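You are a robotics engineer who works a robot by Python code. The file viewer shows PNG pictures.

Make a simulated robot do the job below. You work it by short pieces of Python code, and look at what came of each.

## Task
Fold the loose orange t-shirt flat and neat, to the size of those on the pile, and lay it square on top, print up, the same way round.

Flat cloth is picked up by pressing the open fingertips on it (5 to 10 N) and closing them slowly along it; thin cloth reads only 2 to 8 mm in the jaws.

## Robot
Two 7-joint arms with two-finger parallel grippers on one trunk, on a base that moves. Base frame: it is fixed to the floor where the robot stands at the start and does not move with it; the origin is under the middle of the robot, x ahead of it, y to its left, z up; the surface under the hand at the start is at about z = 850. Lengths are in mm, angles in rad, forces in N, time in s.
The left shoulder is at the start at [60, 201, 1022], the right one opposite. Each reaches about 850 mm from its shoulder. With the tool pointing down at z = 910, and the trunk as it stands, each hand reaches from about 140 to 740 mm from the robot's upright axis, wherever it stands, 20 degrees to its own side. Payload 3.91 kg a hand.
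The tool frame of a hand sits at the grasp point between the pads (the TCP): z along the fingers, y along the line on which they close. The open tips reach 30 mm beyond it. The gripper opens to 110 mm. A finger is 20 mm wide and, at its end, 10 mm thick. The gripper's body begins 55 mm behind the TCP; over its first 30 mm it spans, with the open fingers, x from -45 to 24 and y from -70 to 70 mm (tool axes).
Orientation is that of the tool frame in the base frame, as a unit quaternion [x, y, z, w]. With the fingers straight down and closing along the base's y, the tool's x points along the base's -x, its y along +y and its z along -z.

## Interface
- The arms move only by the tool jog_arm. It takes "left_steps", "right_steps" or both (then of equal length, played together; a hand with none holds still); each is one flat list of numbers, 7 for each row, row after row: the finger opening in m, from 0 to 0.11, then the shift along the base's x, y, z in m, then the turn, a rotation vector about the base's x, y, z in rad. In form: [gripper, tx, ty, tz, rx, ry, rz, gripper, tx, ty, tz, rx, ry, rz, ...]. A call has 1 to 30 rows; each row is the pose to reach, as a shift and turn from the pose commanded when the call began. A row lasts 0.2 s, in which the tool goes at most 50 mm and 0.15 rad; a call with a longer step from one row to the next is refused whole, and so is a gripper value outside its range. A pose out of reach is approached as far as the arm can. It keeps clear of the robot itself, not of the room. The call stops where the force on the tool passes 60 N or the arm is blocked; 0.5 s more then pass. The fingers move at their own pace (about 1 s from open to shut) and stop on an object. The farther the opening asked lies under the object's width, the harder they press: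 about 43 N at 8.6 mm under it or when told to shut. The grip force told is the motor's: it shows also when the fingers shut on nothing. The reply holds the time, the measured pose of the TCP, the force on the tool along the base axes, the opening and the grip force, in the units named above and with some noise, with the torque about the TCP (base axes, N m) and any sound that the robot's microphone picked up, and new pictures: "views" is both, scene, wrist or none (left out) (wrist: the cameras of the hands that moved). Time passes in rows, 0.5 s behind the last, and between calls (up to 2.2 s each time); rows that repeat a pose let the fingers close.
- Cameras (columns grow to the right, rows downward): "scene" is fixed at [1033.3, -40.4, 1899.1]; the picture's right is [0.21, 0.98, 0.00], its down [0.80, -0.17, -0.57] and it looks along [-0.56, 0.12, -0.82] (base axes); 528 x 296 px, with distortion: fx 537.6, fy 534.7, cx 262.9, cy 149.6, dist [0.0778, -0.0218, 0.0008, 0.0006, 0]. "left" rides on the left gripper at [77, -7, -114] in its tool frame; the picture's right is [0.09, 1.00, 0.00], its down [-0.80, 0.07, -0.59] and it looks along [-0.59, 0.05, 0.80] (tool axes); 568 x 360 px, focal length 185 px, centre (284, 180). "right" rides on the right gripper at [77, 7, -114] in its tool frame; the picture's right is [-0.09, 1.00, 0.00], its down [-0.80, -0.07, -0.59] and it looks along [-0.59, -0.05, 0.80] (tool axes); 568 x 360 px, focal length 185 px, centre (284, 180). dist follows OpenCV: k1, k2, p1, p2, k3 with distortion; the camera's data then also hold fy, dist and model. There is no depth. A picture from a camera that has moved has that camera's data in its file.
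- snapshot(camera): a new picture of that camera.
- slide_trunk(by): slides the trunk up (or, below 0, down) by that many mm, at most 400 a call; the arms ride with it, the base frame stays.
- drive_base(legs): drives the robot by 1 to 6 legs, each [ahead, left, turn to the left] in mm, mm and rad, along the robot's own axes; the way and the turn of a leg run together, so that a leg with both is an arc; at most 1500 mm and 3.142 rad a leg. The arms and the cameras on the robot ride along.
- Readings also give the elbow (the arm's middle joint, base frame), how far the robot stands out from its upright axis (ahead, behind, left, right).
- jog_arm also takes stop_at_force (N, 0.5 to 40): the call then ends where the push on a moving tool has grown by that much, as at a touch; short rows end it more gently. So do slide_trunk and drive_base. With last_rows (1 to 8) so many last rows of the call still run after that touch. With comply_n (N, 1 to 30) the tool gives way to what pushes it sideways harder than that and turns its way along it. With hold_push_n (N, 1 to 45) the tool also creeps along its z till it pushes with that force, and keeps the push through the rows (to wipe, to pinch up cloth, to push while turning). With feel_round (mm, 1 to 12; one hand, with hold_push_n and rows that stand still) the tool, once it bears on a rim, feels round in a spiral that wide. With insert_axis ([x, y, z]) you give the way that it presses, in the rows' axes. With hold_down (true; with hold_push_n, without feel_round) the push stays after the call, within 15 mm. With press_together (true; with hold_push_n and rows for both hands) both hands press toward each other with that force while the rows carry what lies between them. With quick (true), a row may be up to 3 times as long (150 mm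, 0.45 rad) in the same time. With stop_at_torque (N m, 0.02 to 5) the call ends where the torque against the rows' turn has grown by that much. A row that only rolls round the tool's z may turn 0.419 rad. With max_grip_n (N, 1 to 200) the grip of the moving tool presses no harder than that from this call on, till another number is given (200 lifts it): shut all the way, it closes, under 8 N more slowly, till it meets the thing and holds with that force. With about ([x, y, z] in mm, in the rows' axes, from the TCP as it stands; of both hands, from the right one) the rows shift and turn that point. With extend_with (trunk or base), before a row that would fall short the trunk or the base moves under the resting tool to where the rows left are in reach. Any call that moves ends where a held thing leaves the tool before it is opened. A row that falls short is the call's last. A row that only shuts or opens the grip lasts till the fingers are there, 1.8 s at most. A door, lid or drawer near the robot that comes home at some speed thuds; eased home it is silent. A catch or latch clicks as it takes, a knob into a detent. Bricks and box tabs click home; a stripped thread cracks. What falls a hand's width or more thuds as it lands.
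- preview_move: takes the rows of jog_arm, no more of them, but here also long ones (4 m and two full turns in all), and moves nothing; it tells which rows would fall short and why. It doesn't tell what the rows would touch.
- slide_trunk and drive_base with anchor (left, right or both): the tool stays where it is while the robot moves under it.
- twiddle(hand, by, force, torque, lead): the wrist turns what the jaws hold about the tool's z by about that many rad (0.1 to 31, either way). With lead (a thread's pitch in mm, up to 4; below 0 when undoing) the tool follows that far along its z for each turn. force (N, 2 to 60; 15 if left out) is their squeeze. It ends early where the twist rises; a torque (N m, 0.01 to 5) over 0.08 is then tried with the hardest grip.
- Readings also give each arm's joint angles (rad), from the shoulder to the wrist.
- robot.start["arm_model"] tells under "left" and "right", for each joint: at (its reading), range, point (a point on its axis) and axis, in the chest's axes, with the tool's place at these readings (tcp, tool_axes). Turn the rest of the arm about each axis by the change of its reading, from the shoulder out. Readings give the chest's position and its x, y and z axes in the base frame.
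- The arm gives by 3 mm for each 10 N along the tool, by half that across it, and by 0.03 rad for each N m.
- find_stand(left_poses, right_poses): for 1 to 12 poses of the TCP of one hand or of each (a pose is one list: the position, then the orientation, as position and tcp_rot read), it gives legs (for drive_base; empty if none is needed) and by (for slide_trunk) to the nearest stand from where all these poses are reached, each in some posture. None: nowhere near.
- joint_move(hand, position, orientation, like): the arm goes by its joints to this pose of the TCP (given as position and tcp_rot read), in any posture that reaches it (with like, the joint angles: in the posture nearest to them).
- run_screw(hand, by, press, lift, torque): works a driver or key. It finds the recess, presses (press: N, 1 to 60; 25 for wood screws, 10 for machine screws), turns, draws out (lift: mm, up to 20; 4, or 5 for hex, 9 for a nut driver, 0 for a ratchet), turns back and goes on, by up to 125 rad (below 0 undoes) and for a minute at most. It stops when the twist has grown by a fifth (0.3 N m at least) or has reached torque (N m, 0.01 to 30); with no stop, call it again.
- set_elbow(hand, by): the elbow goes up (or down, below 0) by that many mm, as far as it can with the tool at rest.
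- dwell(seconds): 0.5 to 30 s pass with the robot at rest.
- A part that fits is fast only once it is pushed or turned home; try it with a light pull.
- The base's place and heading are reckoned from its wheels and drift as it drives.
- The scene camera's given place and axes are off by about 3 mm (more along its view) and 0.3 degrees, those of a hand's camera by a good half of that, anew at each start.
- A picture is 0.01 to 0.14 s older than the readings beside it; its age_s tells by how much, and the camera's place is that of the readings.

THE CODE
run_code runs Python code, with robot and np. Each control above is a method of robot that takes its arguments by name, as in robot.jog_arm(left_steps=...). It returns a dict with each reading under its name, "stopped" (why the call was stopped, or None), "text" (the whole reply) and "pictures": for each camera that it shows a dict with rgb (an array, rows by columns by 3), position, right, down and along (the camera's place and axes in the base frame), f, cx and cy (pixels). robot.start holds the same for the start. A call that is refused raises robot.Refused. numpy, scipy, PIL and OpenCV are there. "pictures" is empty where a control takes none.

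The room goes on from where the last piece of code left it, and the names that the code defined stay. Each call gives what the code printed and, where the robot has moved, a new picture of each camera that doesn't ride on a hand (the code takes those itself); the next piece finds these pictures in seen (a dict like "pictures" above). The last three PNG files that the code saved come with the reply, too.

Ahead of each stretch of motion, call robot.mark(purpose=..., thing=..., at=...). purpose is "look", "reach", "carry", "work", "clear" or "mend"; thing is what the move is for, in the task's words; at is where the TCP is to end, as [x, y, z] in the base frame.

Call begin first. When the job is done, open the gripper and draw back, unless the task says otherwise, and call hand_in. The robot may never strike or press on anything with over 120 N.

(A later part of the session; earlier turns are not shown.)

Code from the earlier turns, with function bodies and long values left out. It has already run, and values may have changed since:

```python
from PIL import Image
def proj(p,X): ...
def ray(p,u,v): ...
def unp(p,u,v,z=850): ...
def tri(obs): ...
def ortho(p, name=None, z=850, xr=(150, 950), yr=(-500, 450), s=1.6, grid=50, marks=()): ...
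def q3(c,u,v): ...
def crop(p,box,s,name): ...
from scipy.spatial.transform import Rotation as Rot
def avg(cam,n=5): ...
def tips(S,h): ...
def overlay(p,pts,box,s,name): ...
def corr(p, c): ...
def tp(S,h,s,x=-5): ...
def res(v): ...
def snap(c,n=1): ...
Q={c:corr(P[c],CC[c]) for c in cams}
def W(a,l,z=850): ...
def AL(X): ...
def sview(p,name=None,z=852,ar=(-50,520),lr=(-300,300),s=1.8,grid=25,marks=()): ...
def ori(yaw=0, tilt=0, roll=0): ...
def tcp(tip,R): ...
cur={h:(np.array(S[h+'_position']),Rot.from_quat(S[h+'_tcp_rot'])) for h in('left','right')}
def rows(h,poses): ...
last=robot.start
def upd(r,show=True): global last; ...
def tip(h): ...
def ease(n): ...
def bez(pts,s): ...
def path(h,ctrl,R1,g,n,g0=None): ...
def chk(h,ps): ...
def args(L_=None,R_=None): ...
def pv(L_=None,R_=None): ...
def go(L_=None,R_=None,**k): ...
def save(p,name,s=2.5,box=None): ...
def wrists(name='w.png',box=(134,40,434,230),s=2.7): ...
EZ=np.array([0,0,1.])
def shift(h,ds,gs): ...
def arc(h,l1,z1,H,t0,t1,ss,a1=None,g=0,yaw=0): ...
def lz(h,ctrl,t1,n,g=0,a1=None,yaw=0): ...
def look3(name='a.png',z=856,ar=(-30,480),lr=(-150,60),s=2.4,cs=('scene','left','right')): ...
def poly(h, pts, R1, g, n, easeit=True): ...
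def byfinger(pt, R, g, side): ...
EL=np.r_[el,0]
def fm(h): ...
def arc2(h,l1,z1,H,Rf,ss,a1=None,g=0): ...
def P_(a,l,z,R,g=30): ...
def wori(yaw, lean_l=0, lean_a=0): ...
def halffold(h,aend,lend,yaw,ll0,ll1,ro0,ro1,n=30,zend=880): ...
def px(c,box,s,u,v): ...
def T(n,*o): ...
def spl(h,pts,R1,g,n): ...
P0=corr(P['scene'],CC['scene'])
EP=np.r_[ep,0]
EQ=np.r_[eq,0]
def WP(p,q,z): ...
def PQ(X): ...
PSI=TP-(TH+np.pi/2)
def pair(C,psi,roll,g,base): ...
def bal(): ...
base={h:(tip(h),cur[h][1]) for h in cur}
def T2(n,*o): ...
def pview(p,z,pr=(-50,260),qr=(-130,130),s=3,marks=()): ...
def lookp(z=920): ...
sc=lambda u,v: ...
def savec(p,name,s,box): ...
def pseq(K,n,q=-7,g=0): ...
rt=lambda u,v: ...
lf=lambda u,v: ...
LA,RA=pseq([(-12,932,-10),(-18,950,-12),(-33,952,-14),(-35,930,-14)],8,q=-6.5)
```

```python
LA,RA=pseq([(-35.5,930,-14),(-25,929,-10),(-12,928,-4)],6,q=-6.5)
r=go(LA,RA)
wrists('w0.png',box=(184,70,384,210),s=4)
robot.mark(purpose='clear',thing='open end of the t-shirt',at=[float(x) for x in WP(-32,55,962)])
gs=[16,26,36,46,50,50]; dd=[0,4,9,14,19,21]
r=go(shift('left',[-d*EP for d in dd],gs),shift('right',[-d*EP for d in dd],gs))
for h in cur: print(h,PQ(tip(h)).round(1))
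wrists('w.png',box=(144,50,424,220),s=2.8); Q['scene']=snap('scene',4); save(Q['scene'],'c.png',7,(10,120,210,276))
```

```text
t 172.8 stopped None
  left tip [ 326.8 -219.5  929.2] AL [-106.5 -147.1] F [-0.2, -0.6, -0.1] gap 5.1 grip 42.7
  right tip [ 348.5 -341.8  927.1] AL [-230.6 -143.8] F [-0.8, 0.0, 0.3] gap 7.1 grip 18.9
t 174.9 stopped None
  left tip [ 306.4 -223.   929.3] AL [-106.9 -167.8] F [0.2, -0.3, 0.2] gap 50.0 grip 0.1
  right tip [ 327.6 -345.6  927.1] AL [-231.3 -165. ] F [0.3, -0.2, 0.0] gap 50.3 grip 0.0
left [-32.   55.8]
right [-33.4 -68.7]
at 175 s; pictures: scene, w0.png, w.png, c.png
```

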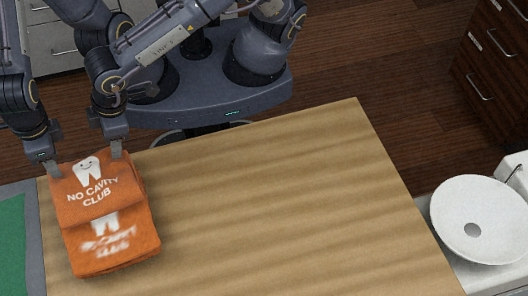

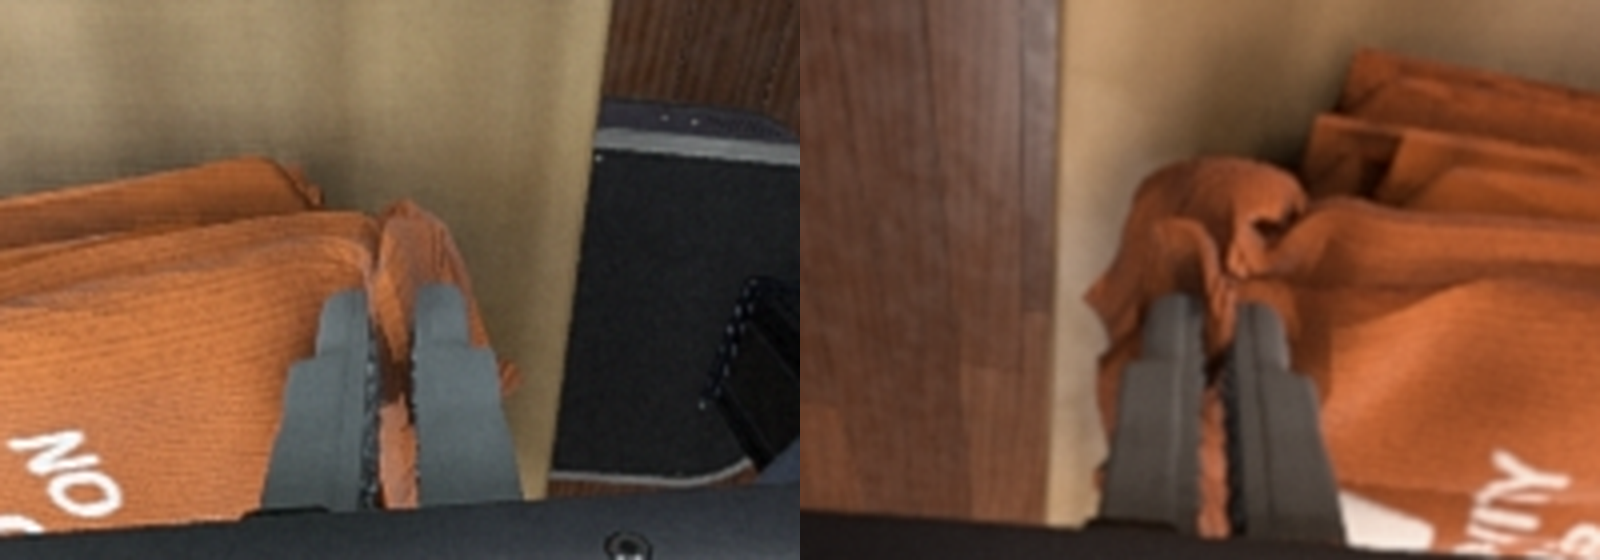

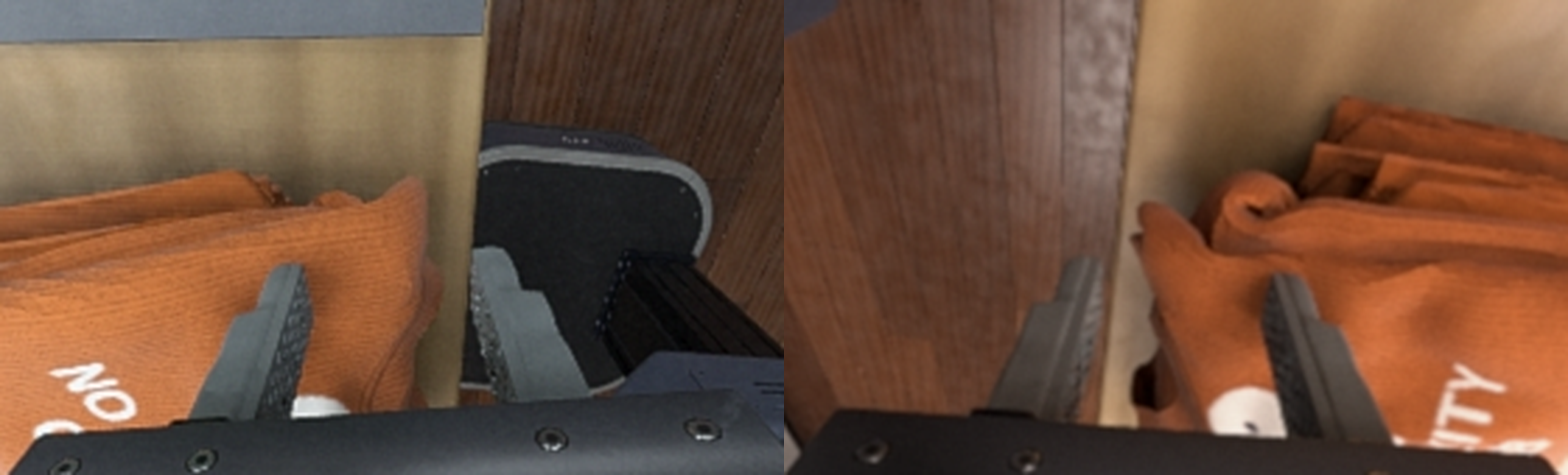

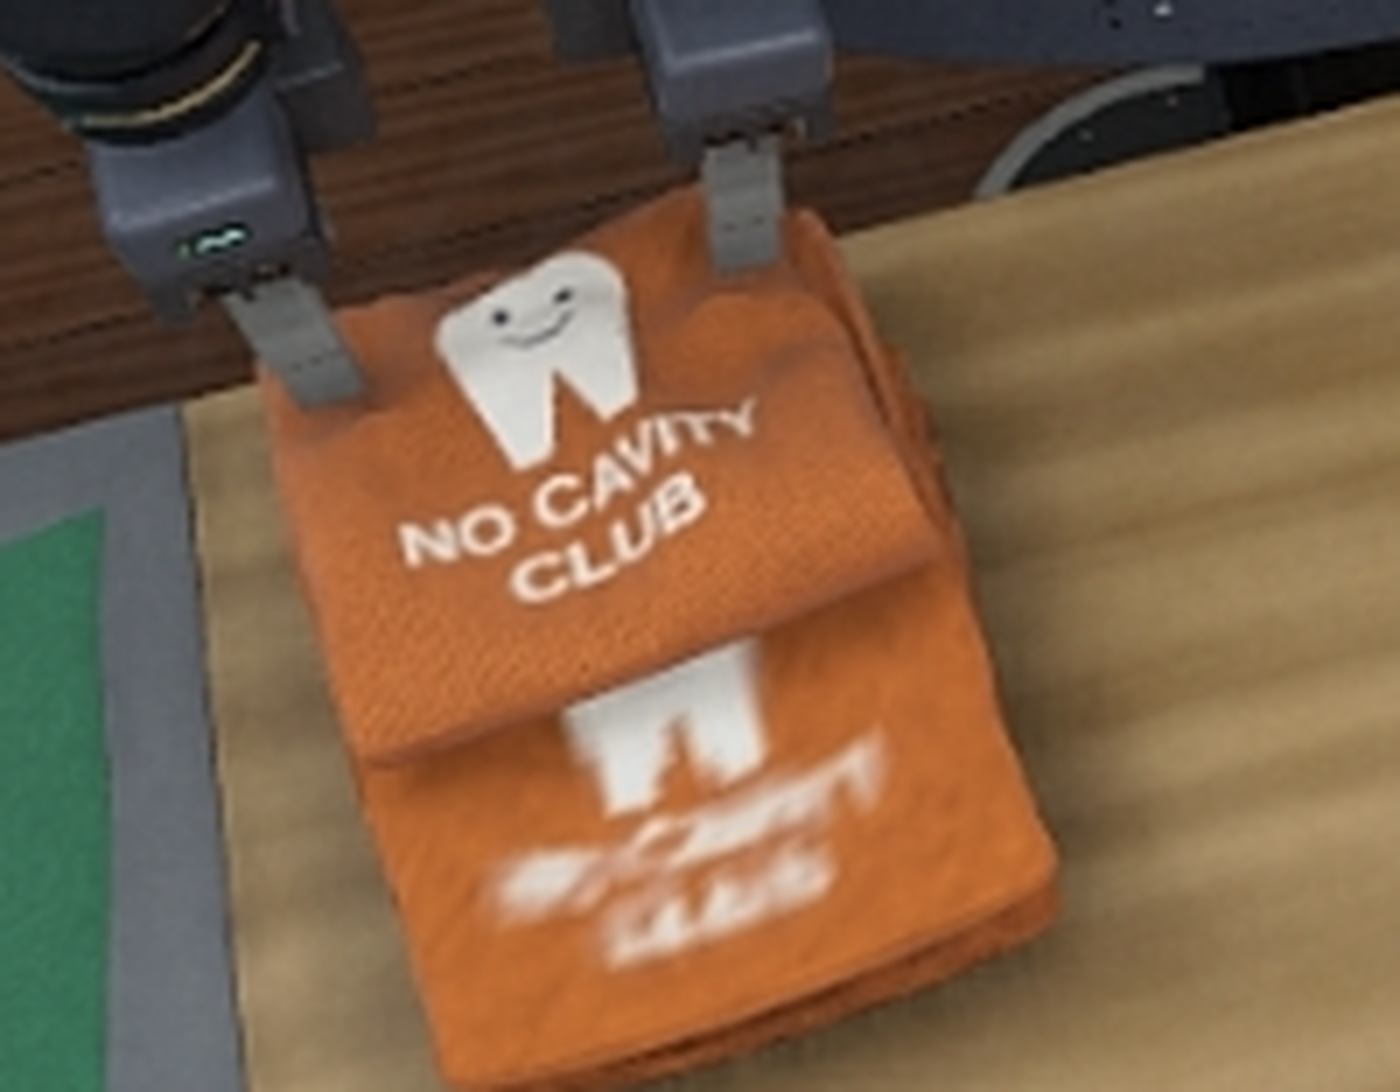

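```python
Q['scene']=snap('scene',6);Q['right']=snap('right',6);Q['left']=snap('left',6)
Image.fromarray(np.hstack([pview(P0,902,s=2.6,pr=(-70,270)),pview(Q['scene'],902,s=2.6,pr=(-70,270))])).save('a.png')
savec(Q['right'],'b.png',6,(90,80,350,205)); savec(Q['left'],'c.png',6,(230,60,490,215))
print(last['clock'])
```

```text
174.9
at 175 s; pictures: a.png, b.png, c.png
```

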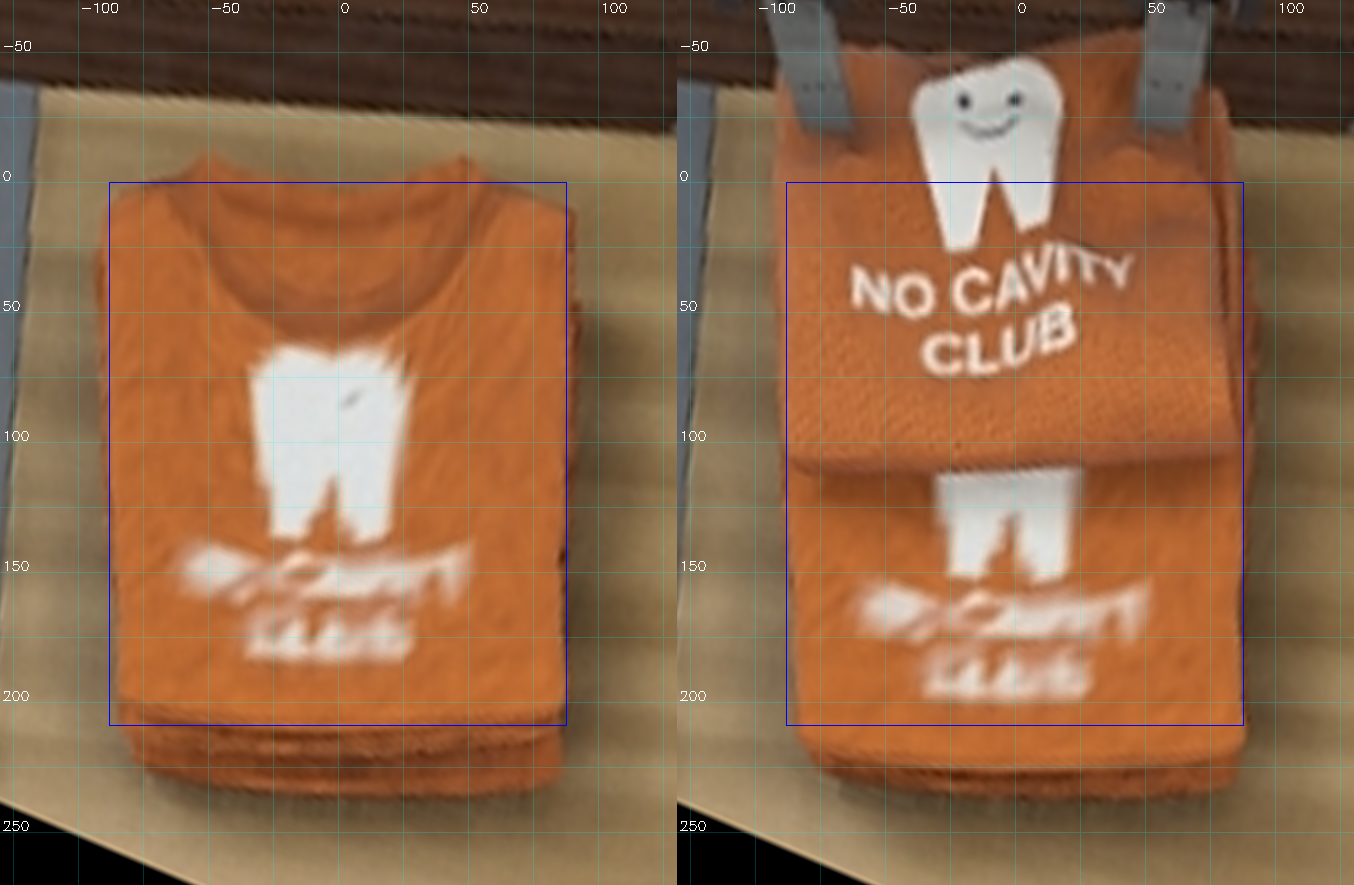

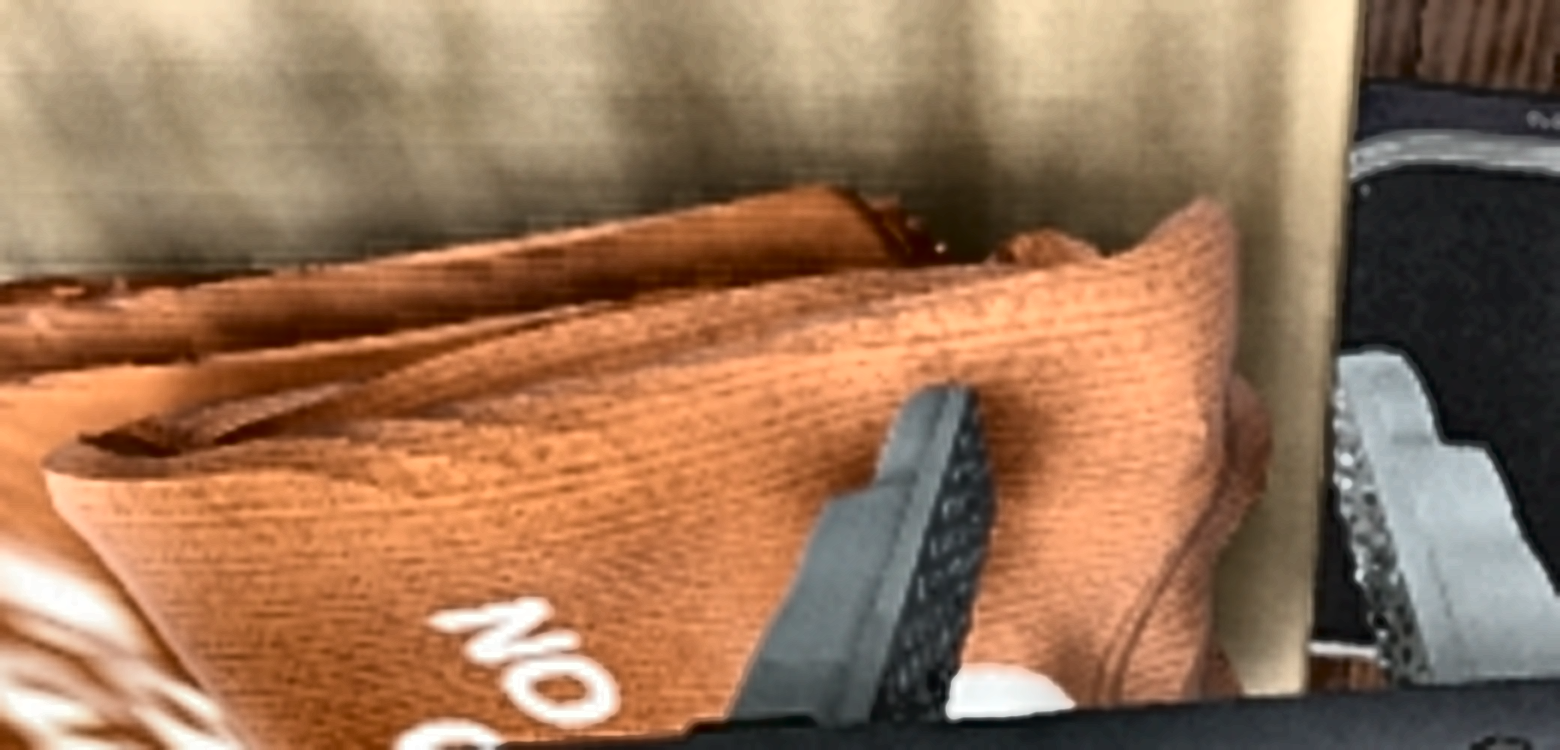

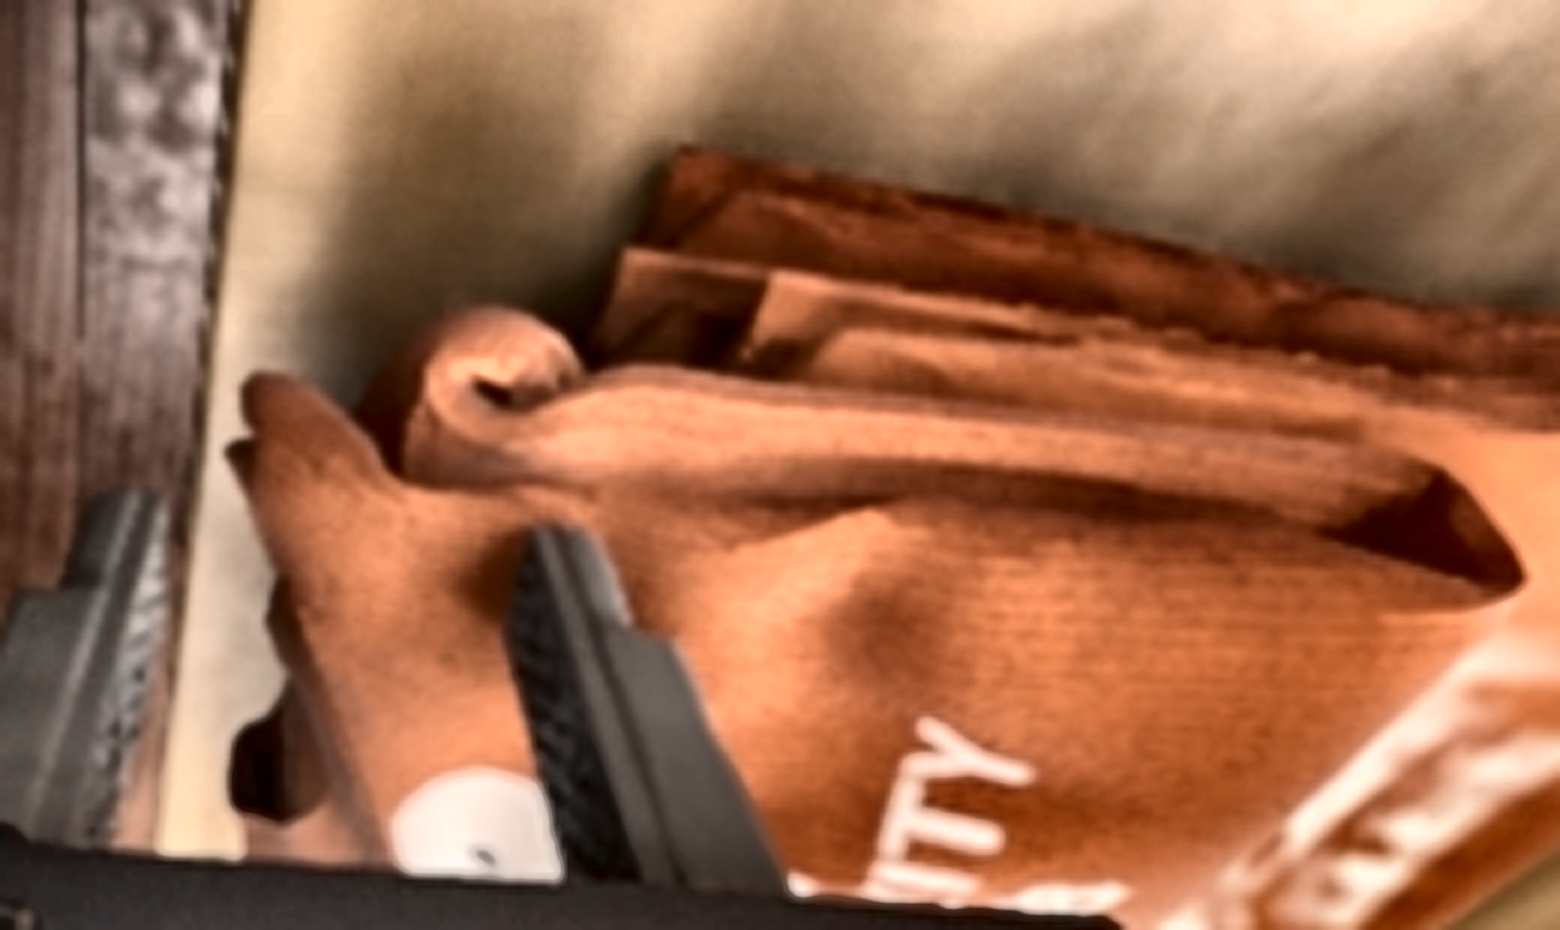

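```python
snap('scene',3)
save(Q['scene'],'s.png',2.5)
save(Q['scene'],'c.png',7,(10,140,210,296))
wrists('w.png',(0,0,568,360),1.6)
```

```text
at 175 s; pictures: s.png, c.png, w.png
```

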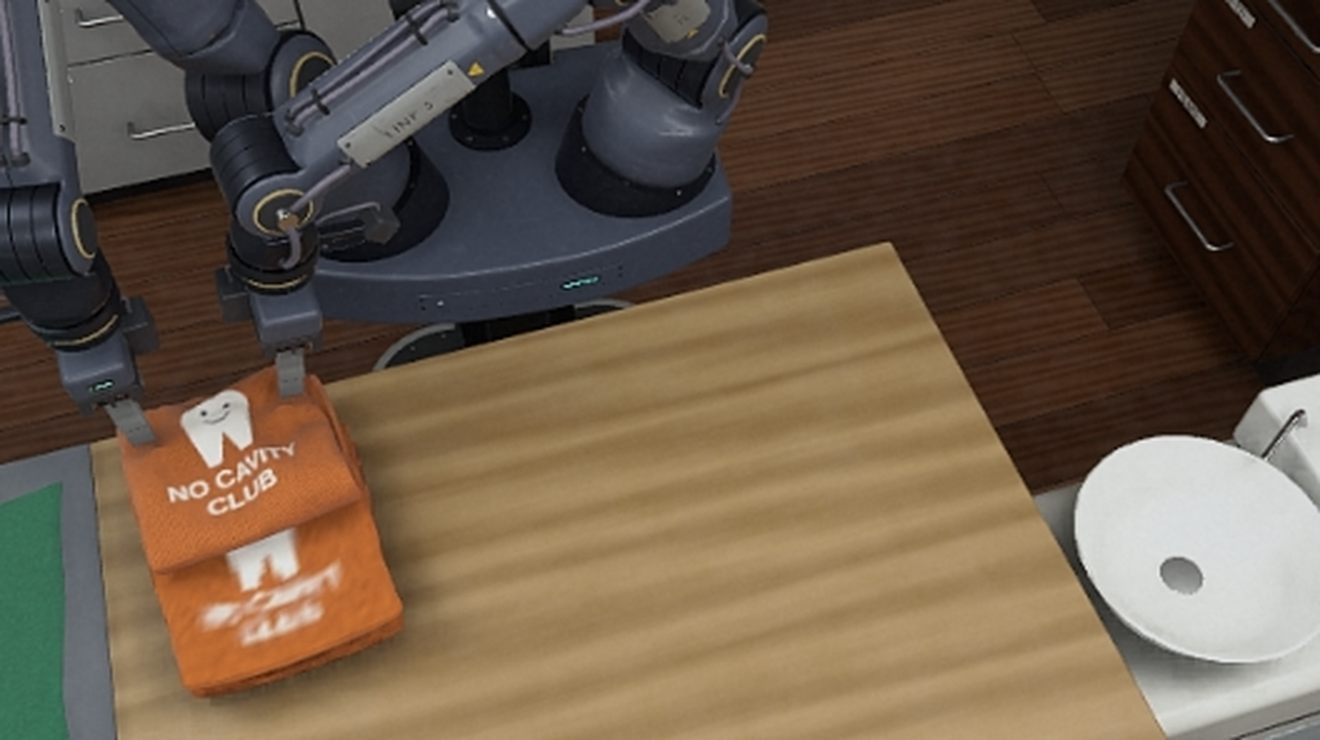

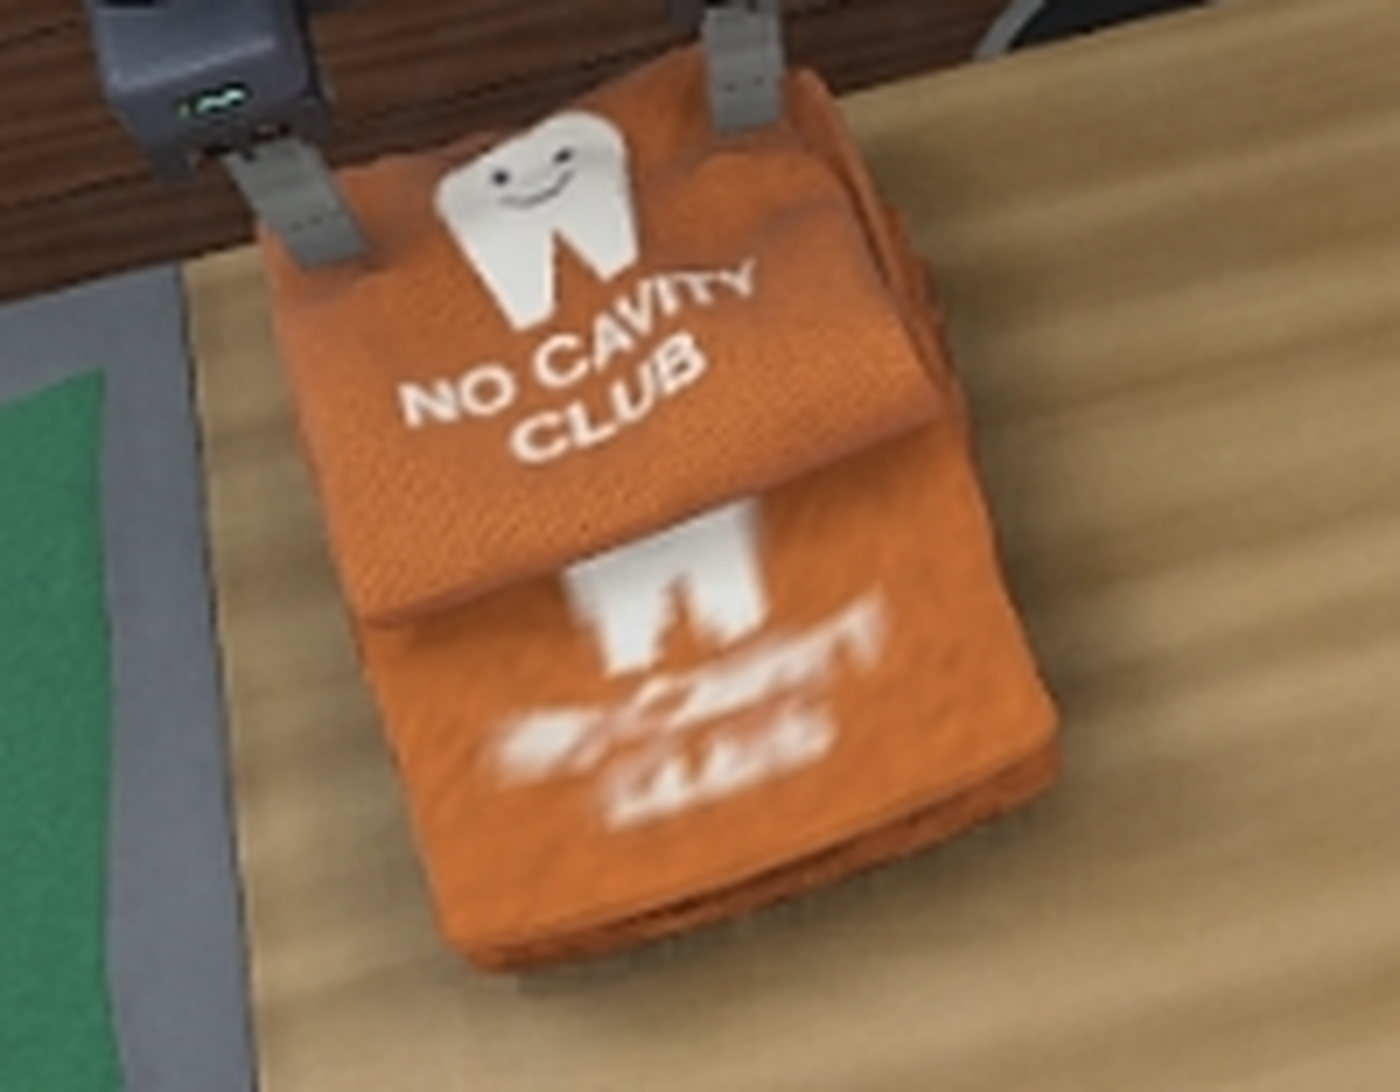

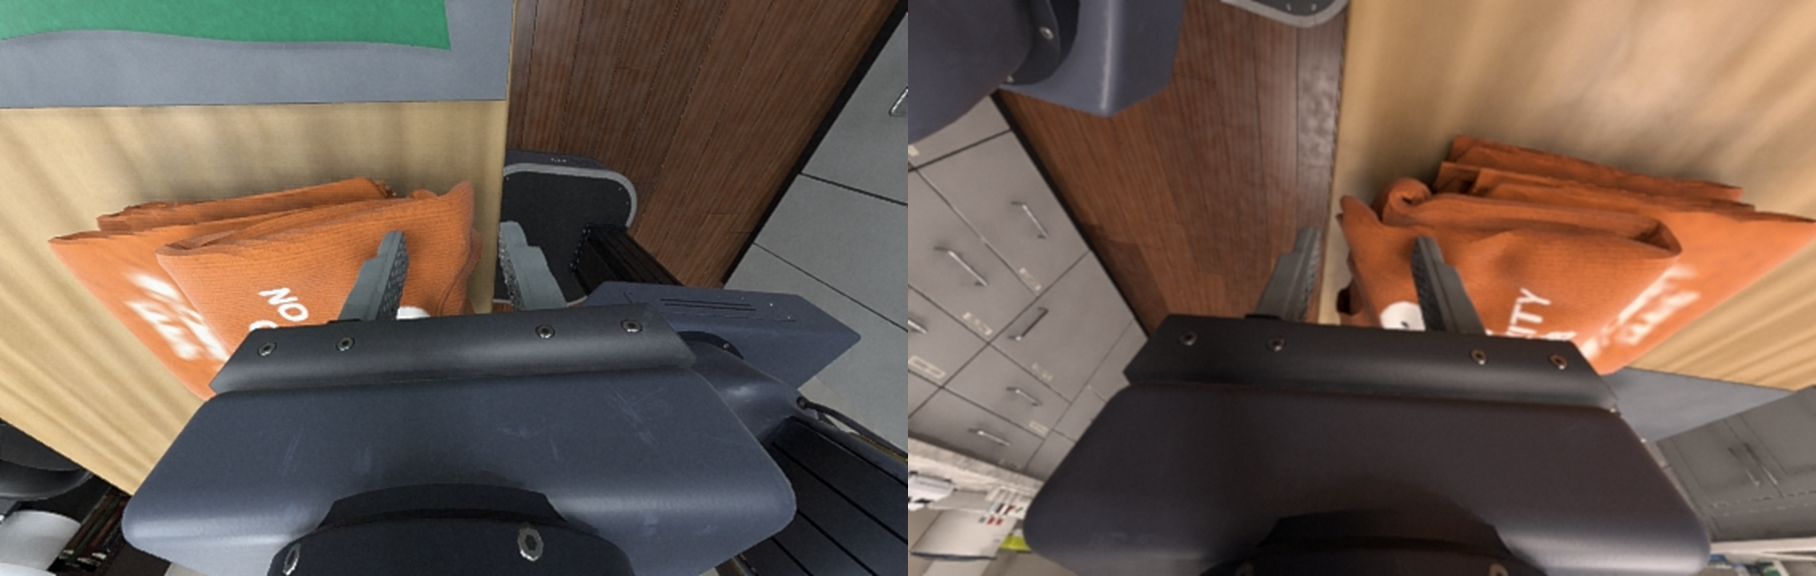

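```python
Q['left']=snap('left',4);Q['right']=snap('right',4)
savec(Q['left'],'l.png',6,(250,70,520,220))
savec(Q['right'],'r.png',6,(50,90,320,220))
print(base['left'][0],base['right'][0],PQ(base['left'][0]),PQ(base['right'][0]),PSI,EL,EP,EQ)
for h in cur: print(h,PQ(tip(h)),tip(h),cur[h][1].as_matrix().round(3))
```

```text
[403.23708456 -59.92959558 860.70233993] [525.95608048 -42.61309747 858.45425769] [ 92.95889606 198.45310676] [216.77863219 193.1158778 ] -1.536777027757534 [0.98888432 0.14868689 0.        ] [0.98325491 0.18223553 0.        ] [-0.18223553  0.98325491  0.        ]
left [-31.95377076  55.75502534] [ 306.42075174 -223.00170992  929.27219207] [[-0.182  0.983  0.001]
 [ 0.968  0.18  -0.177]
 [-0.174 -0.032 -0.984]]
right [-33.42930963 -68.68018327] [ 327.64643654 -345.62213506  927.10107976] [[ 0.173 -0.985 -0.008]
 [-0.985 -0.173 -0.001]
 [-0.001  0.008 -1.   ]]
at 175 s; pictures: l.png, r.png
```

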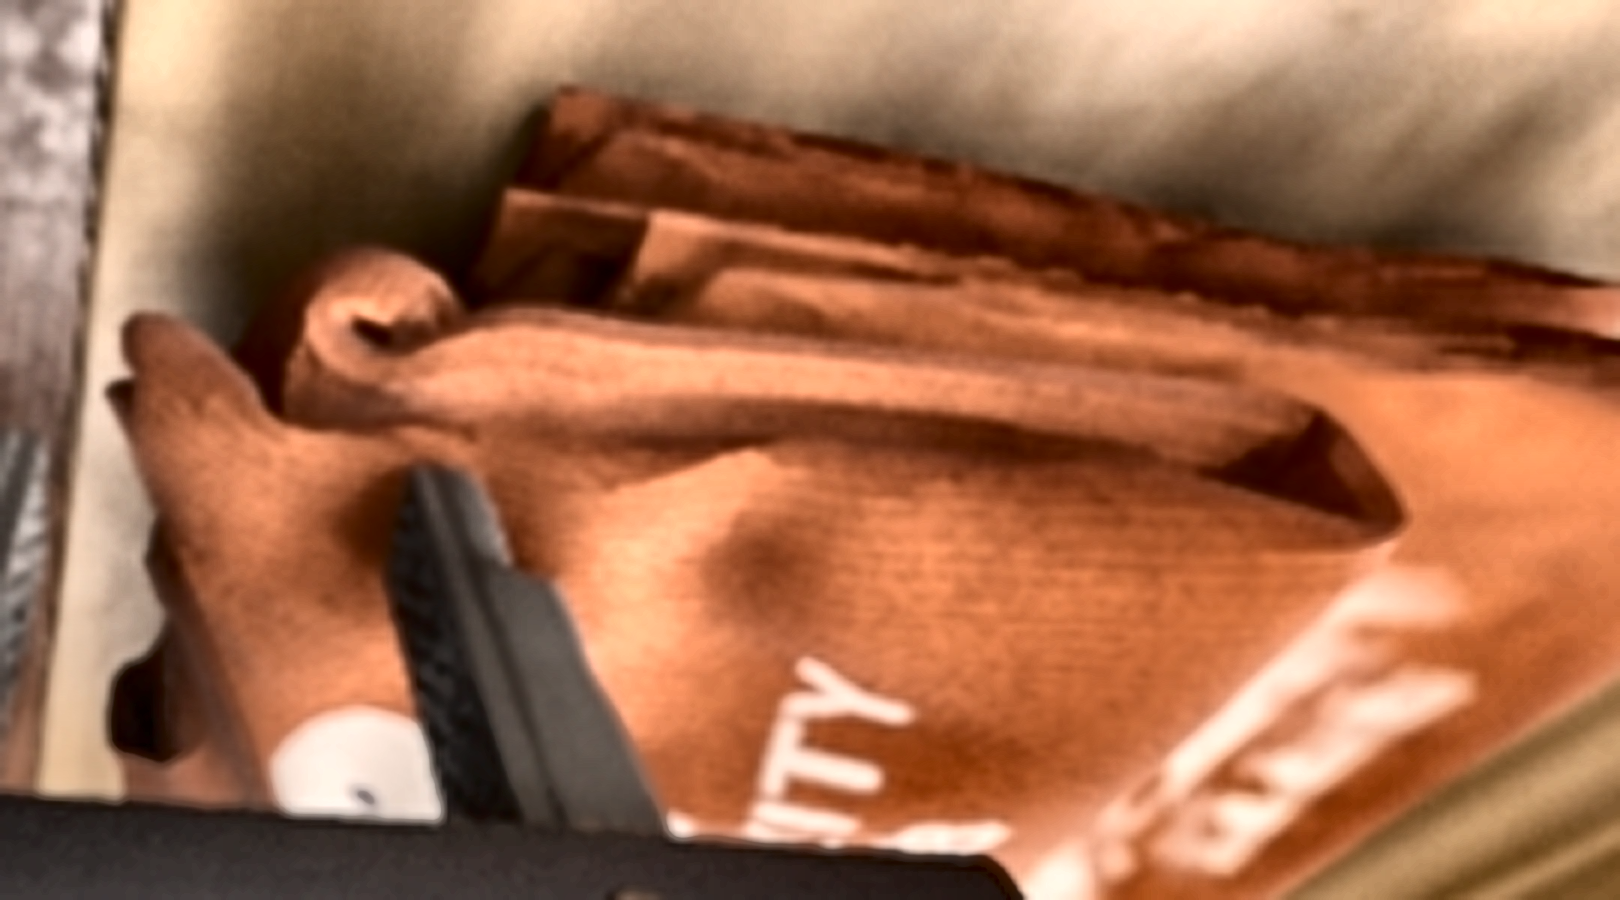

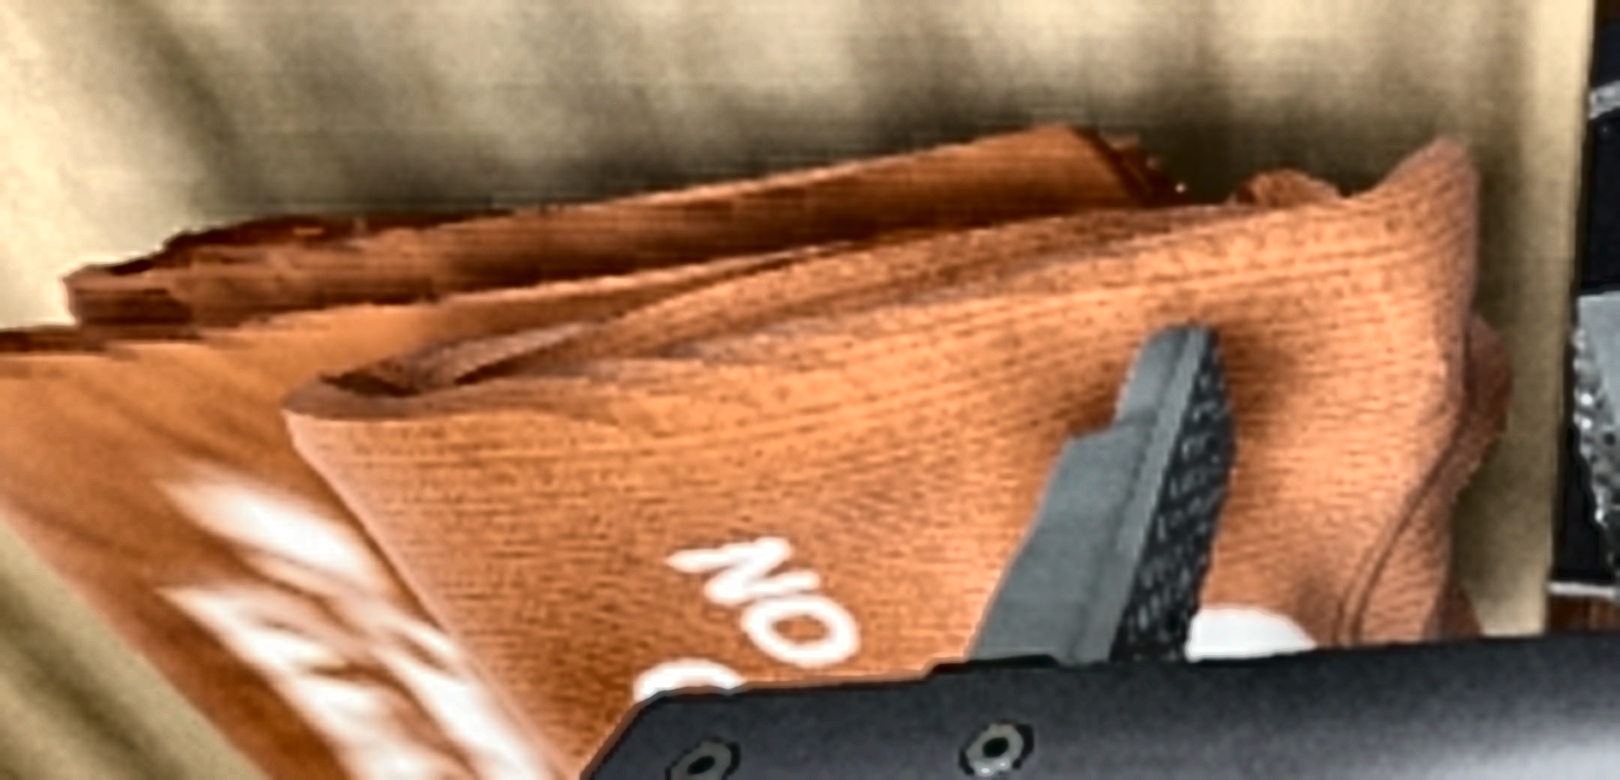

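```python
def ori(h,roll,lean=None,yaw=0):
    # closing axis along p; roll>0: fingers point to +p ; lean: top of the hand outward
    if lean is None: lean=10 if h=='left' else 0
    s=1 if h=='left' else -1
    R0=Rot.from_matrix(np.column_stack([s*EQ,s*EP,-EZ]))
    return Rot.from_rotvec(EZ*np.radians(yaw))*Rot.from_rotvec(-EQ*np.radians(roll))*Rot.from_rotvec(-s*EP*np.radians(lean))*R0
for h in cur:
    print(h,np.degrees((ori(h,0)*cur[h][1].inv()).as_rotvec()).round(1), ori(h,-10).as_matrix().round(2)[:,2])
qh={'left':61,'right':-63}
A={h:path(h,[tip(h)+[0,0,70],WP(110,qh[h],1010),WP(119,qh[h],962)],ori(h,-8),42,9) for h in cur}
pv(A['left'],A['right'])
for h in cur: print([ (PQ(p+R.apply([0,0,30])).round(0).tolist(),round((p+R.apply([0,0,30]))[2])) for g,p,R in A[h]])
for roll in(-8,-20,-30,-40):
    print(roll); pv(*[[(10,tcp(WP(205,qh[h],935),ori(h,roll)),ori(h,roll))] for h in('left','right')])
```

```text
left [ 0.3 -1.8  0.2] [-0.14 -0.2  -0.97]
right [ 0.  -0.5  0.5] [-0.17 -0.03 -0.98]
[array([3.5335e+01, 1.7000e-02]), array([3.5876e+01, 2.1000e-02])] every row is in reach
[([-31.0, 56.0], 939), ([-24.0, 56.0], 956), ([-6.0, 57.0], 973), ([23.0, 58.0], 986), ([57.0, 59.0], 991), ([88.0, 60.0], 988), ([108.0, 61.0], 979), ([117.0, 61.0], 969), ([119.0, 61.0], 962)]
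[([-32.0, -69.0], 937), ([-25.0, -68.0], 954), ([-7.0, -68.0], 971), ([22.0, -67.0], 985), ([57.0, -65.0], 991), ([88.0, -64.0], 988), ([108.0, -63.0], 979), ([117.0, -63.0], 969), ([119.0, -63.0], 962)]
-8
[array([2.40239e+02, 1.08000e-01]), array([2.42538e+02, 1.31000e-01])] every row is in reach
-20
[array([246.2  ,   0.318]), array([248.577,   0.341])] every row is in reach
-30
[array([250.841,   0.492]), array([253.27 ,   0.515])] left hand would fall short: row 1 (row 1: joint 4 at its end (1 is at the shoulder); short by 22.0 mm and 0.052 rad; no clear posture reaches the last pose from here; it does with the base 100.0 mm ahead and 0.0 to the left; it does with the tool turned by [-0.209, -0.419, 0.244] rad about the base axes; with extend_with the robot looks for a place from which the rows are in reach)
-40
[array([255.055,   0.667]), array([257.524,   0.69 ])] left hand would fall short: row 1 (row 1: joint 4, 6 at its end (1 is at the shoulder); short by 43.0 mm and 0.105 rad; no clear posture reaches the last pose from here; it does with the base 71.0 mm ahead and -71.0 to the left; it does with the tool turned by [-0.175, -0.401, 0.279] rad about the base axes; with extend_with the robot looks for a place from which the rows are in reach)
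right hand would fall short: row 1 (row 1: joint 6 at its end (1 is at the shoulder); short by 29.0 mm and 0.087 rad; no clear posture reaches the last pose from here; it does with the base 100.0 mm ahead and 0.0 to the left; it does with the tool turned by [0.087, -0.506, 0.0] rad about the base axes; with extend_with the robot looks for a place from which the rows are in reach)
at 175 s; pictures: scene
```

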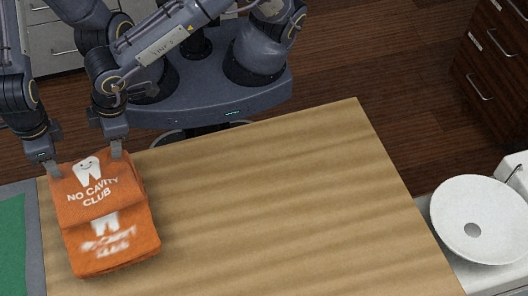

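```python
robot.mark(purpose='reach',thing='fold end of the orange t-shirt',at=[float(v) for v in tcp(WP(119,61,918),ori('left',-8))])
go(A['left'],A['right'])
lookp(930)
```

```text
t 177.6 stopped None
  left tip [ 454.5 -191.1  961.3] AL [-97.4 -16.5] F [0.2, 0.0, 0.1] gap 42.2 grip 0.1
  right tip [ 477.3 -312.5  962.1] AL [-220.8  -12.1] F [0.1, -0.3, 0.2] gap 42.2 grip 0.0
at 178 s; pictures: scene, w.png, c.png, a.png
```

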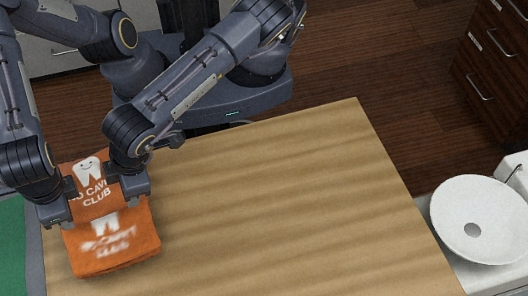

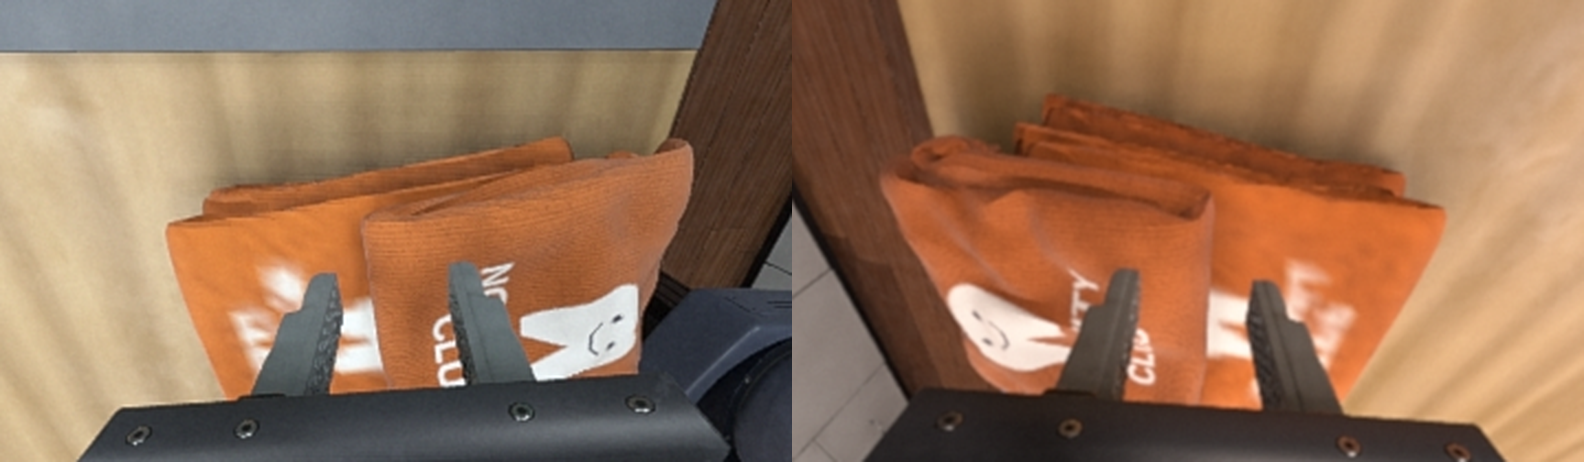

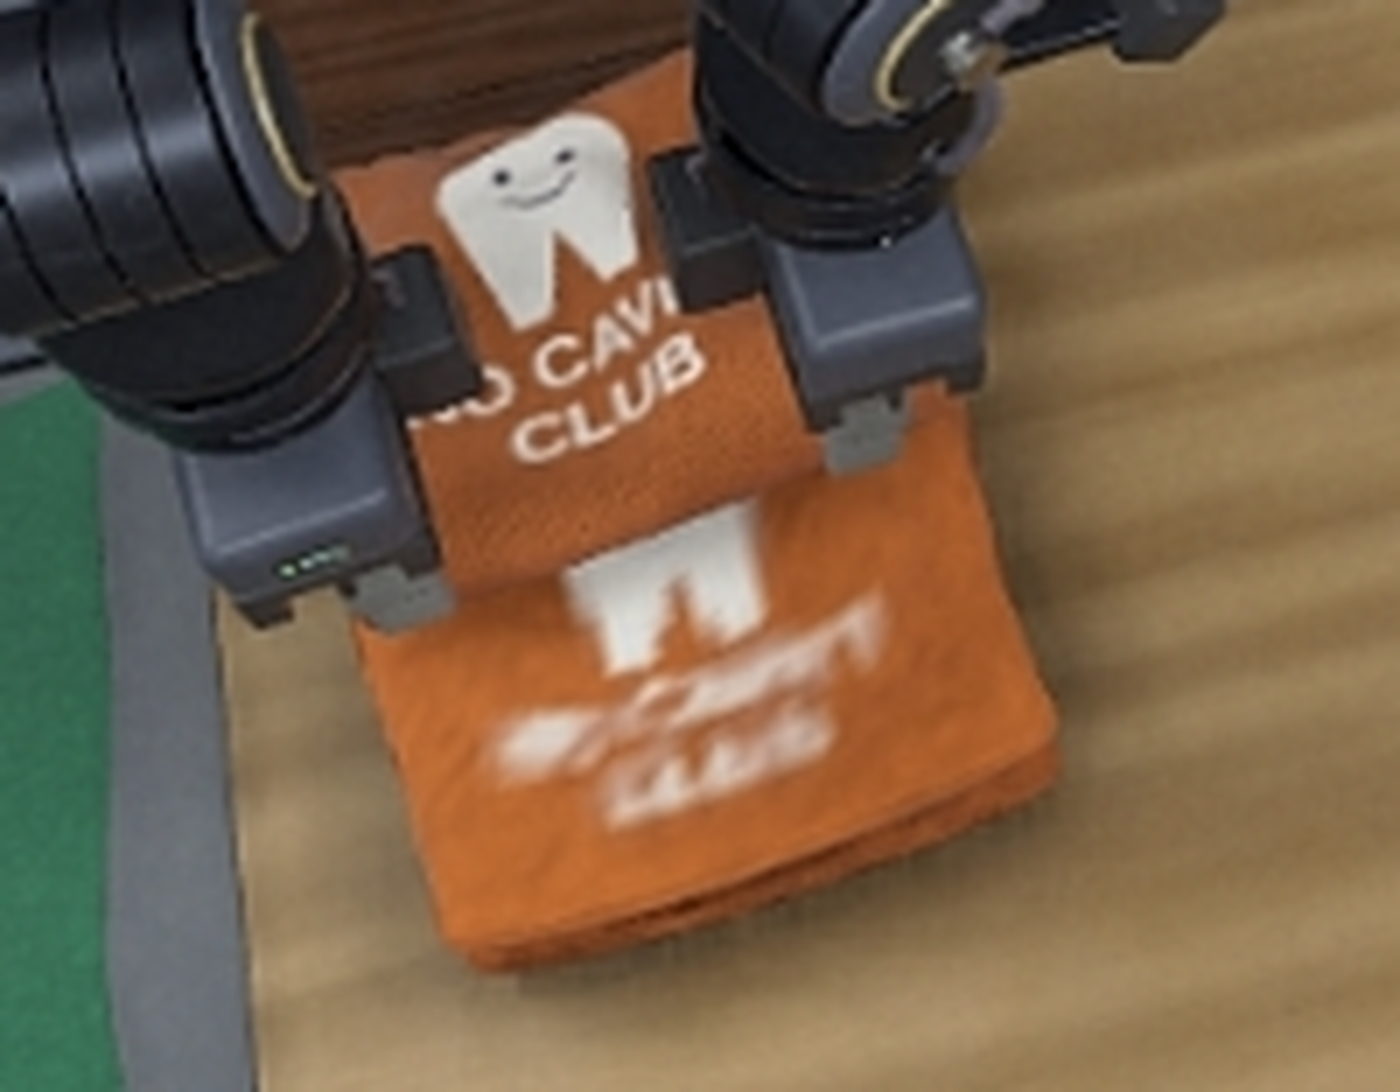

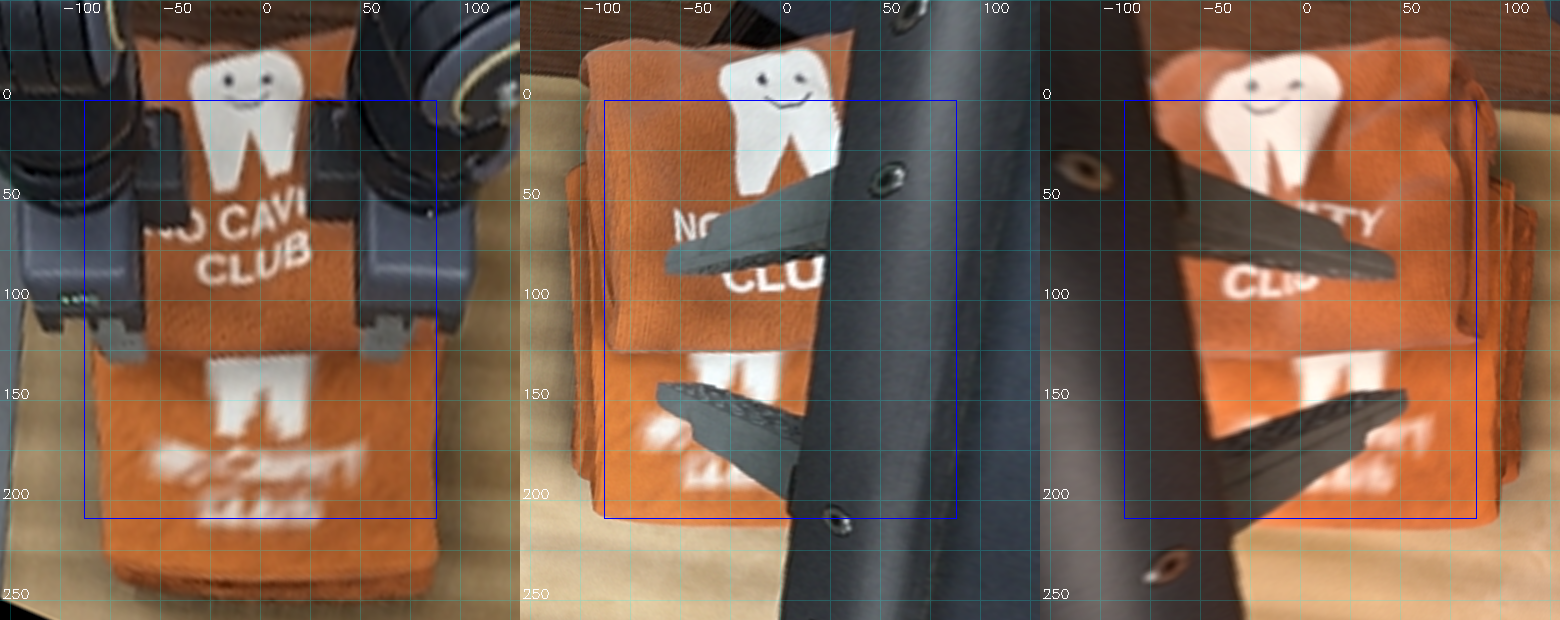

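```python
A={h:path(h,[WP(121.5,qh[h],927)],ori(h,-8),42,3) for h in cur}
go(A['left'],A['right'])
A={h:shift(h,[np.zeros(3)]*7,[42]*7) for h in cur}
go(A['left'],A['right'],hold_push_n=6)
for h in cur: print(h,PQ(tip(h)),last[h+'_ft_torque'])
wrists('w.png')
```

```text
t 178.7 stopped None
  left tip [ 455.6 -189.4  927.2] AL [-95.9 -15.2] F [-0.3, -0.2, -0.4] gap 42.2 grip 0.1
  right tip [ 478.5 -311.7  927.1] AL [-220.2  -10.8] F [0.1, 0.2, 0.4] gap 42.2 grip 0.1
t 180.3 stopped None
  left tip [ 454.9 -191.2  918.4] AL [-97.6 -16.2] F [0.6, 1.0, 5.4] gap 42.2 grip 0.1
  right tip [ 477.4 -311.7  918.3] AL [-220.   -11.9] F [1.1, -0.9, 4.1] gap 42.2 grip 0.1
left [119.84583976  59.93556163] [0.03, 0.16, -0.06]
right [120.0043202  -62.62193714] [0.03, 0.12, 0.01]
at 180 s; pictures: scene, w.png
```

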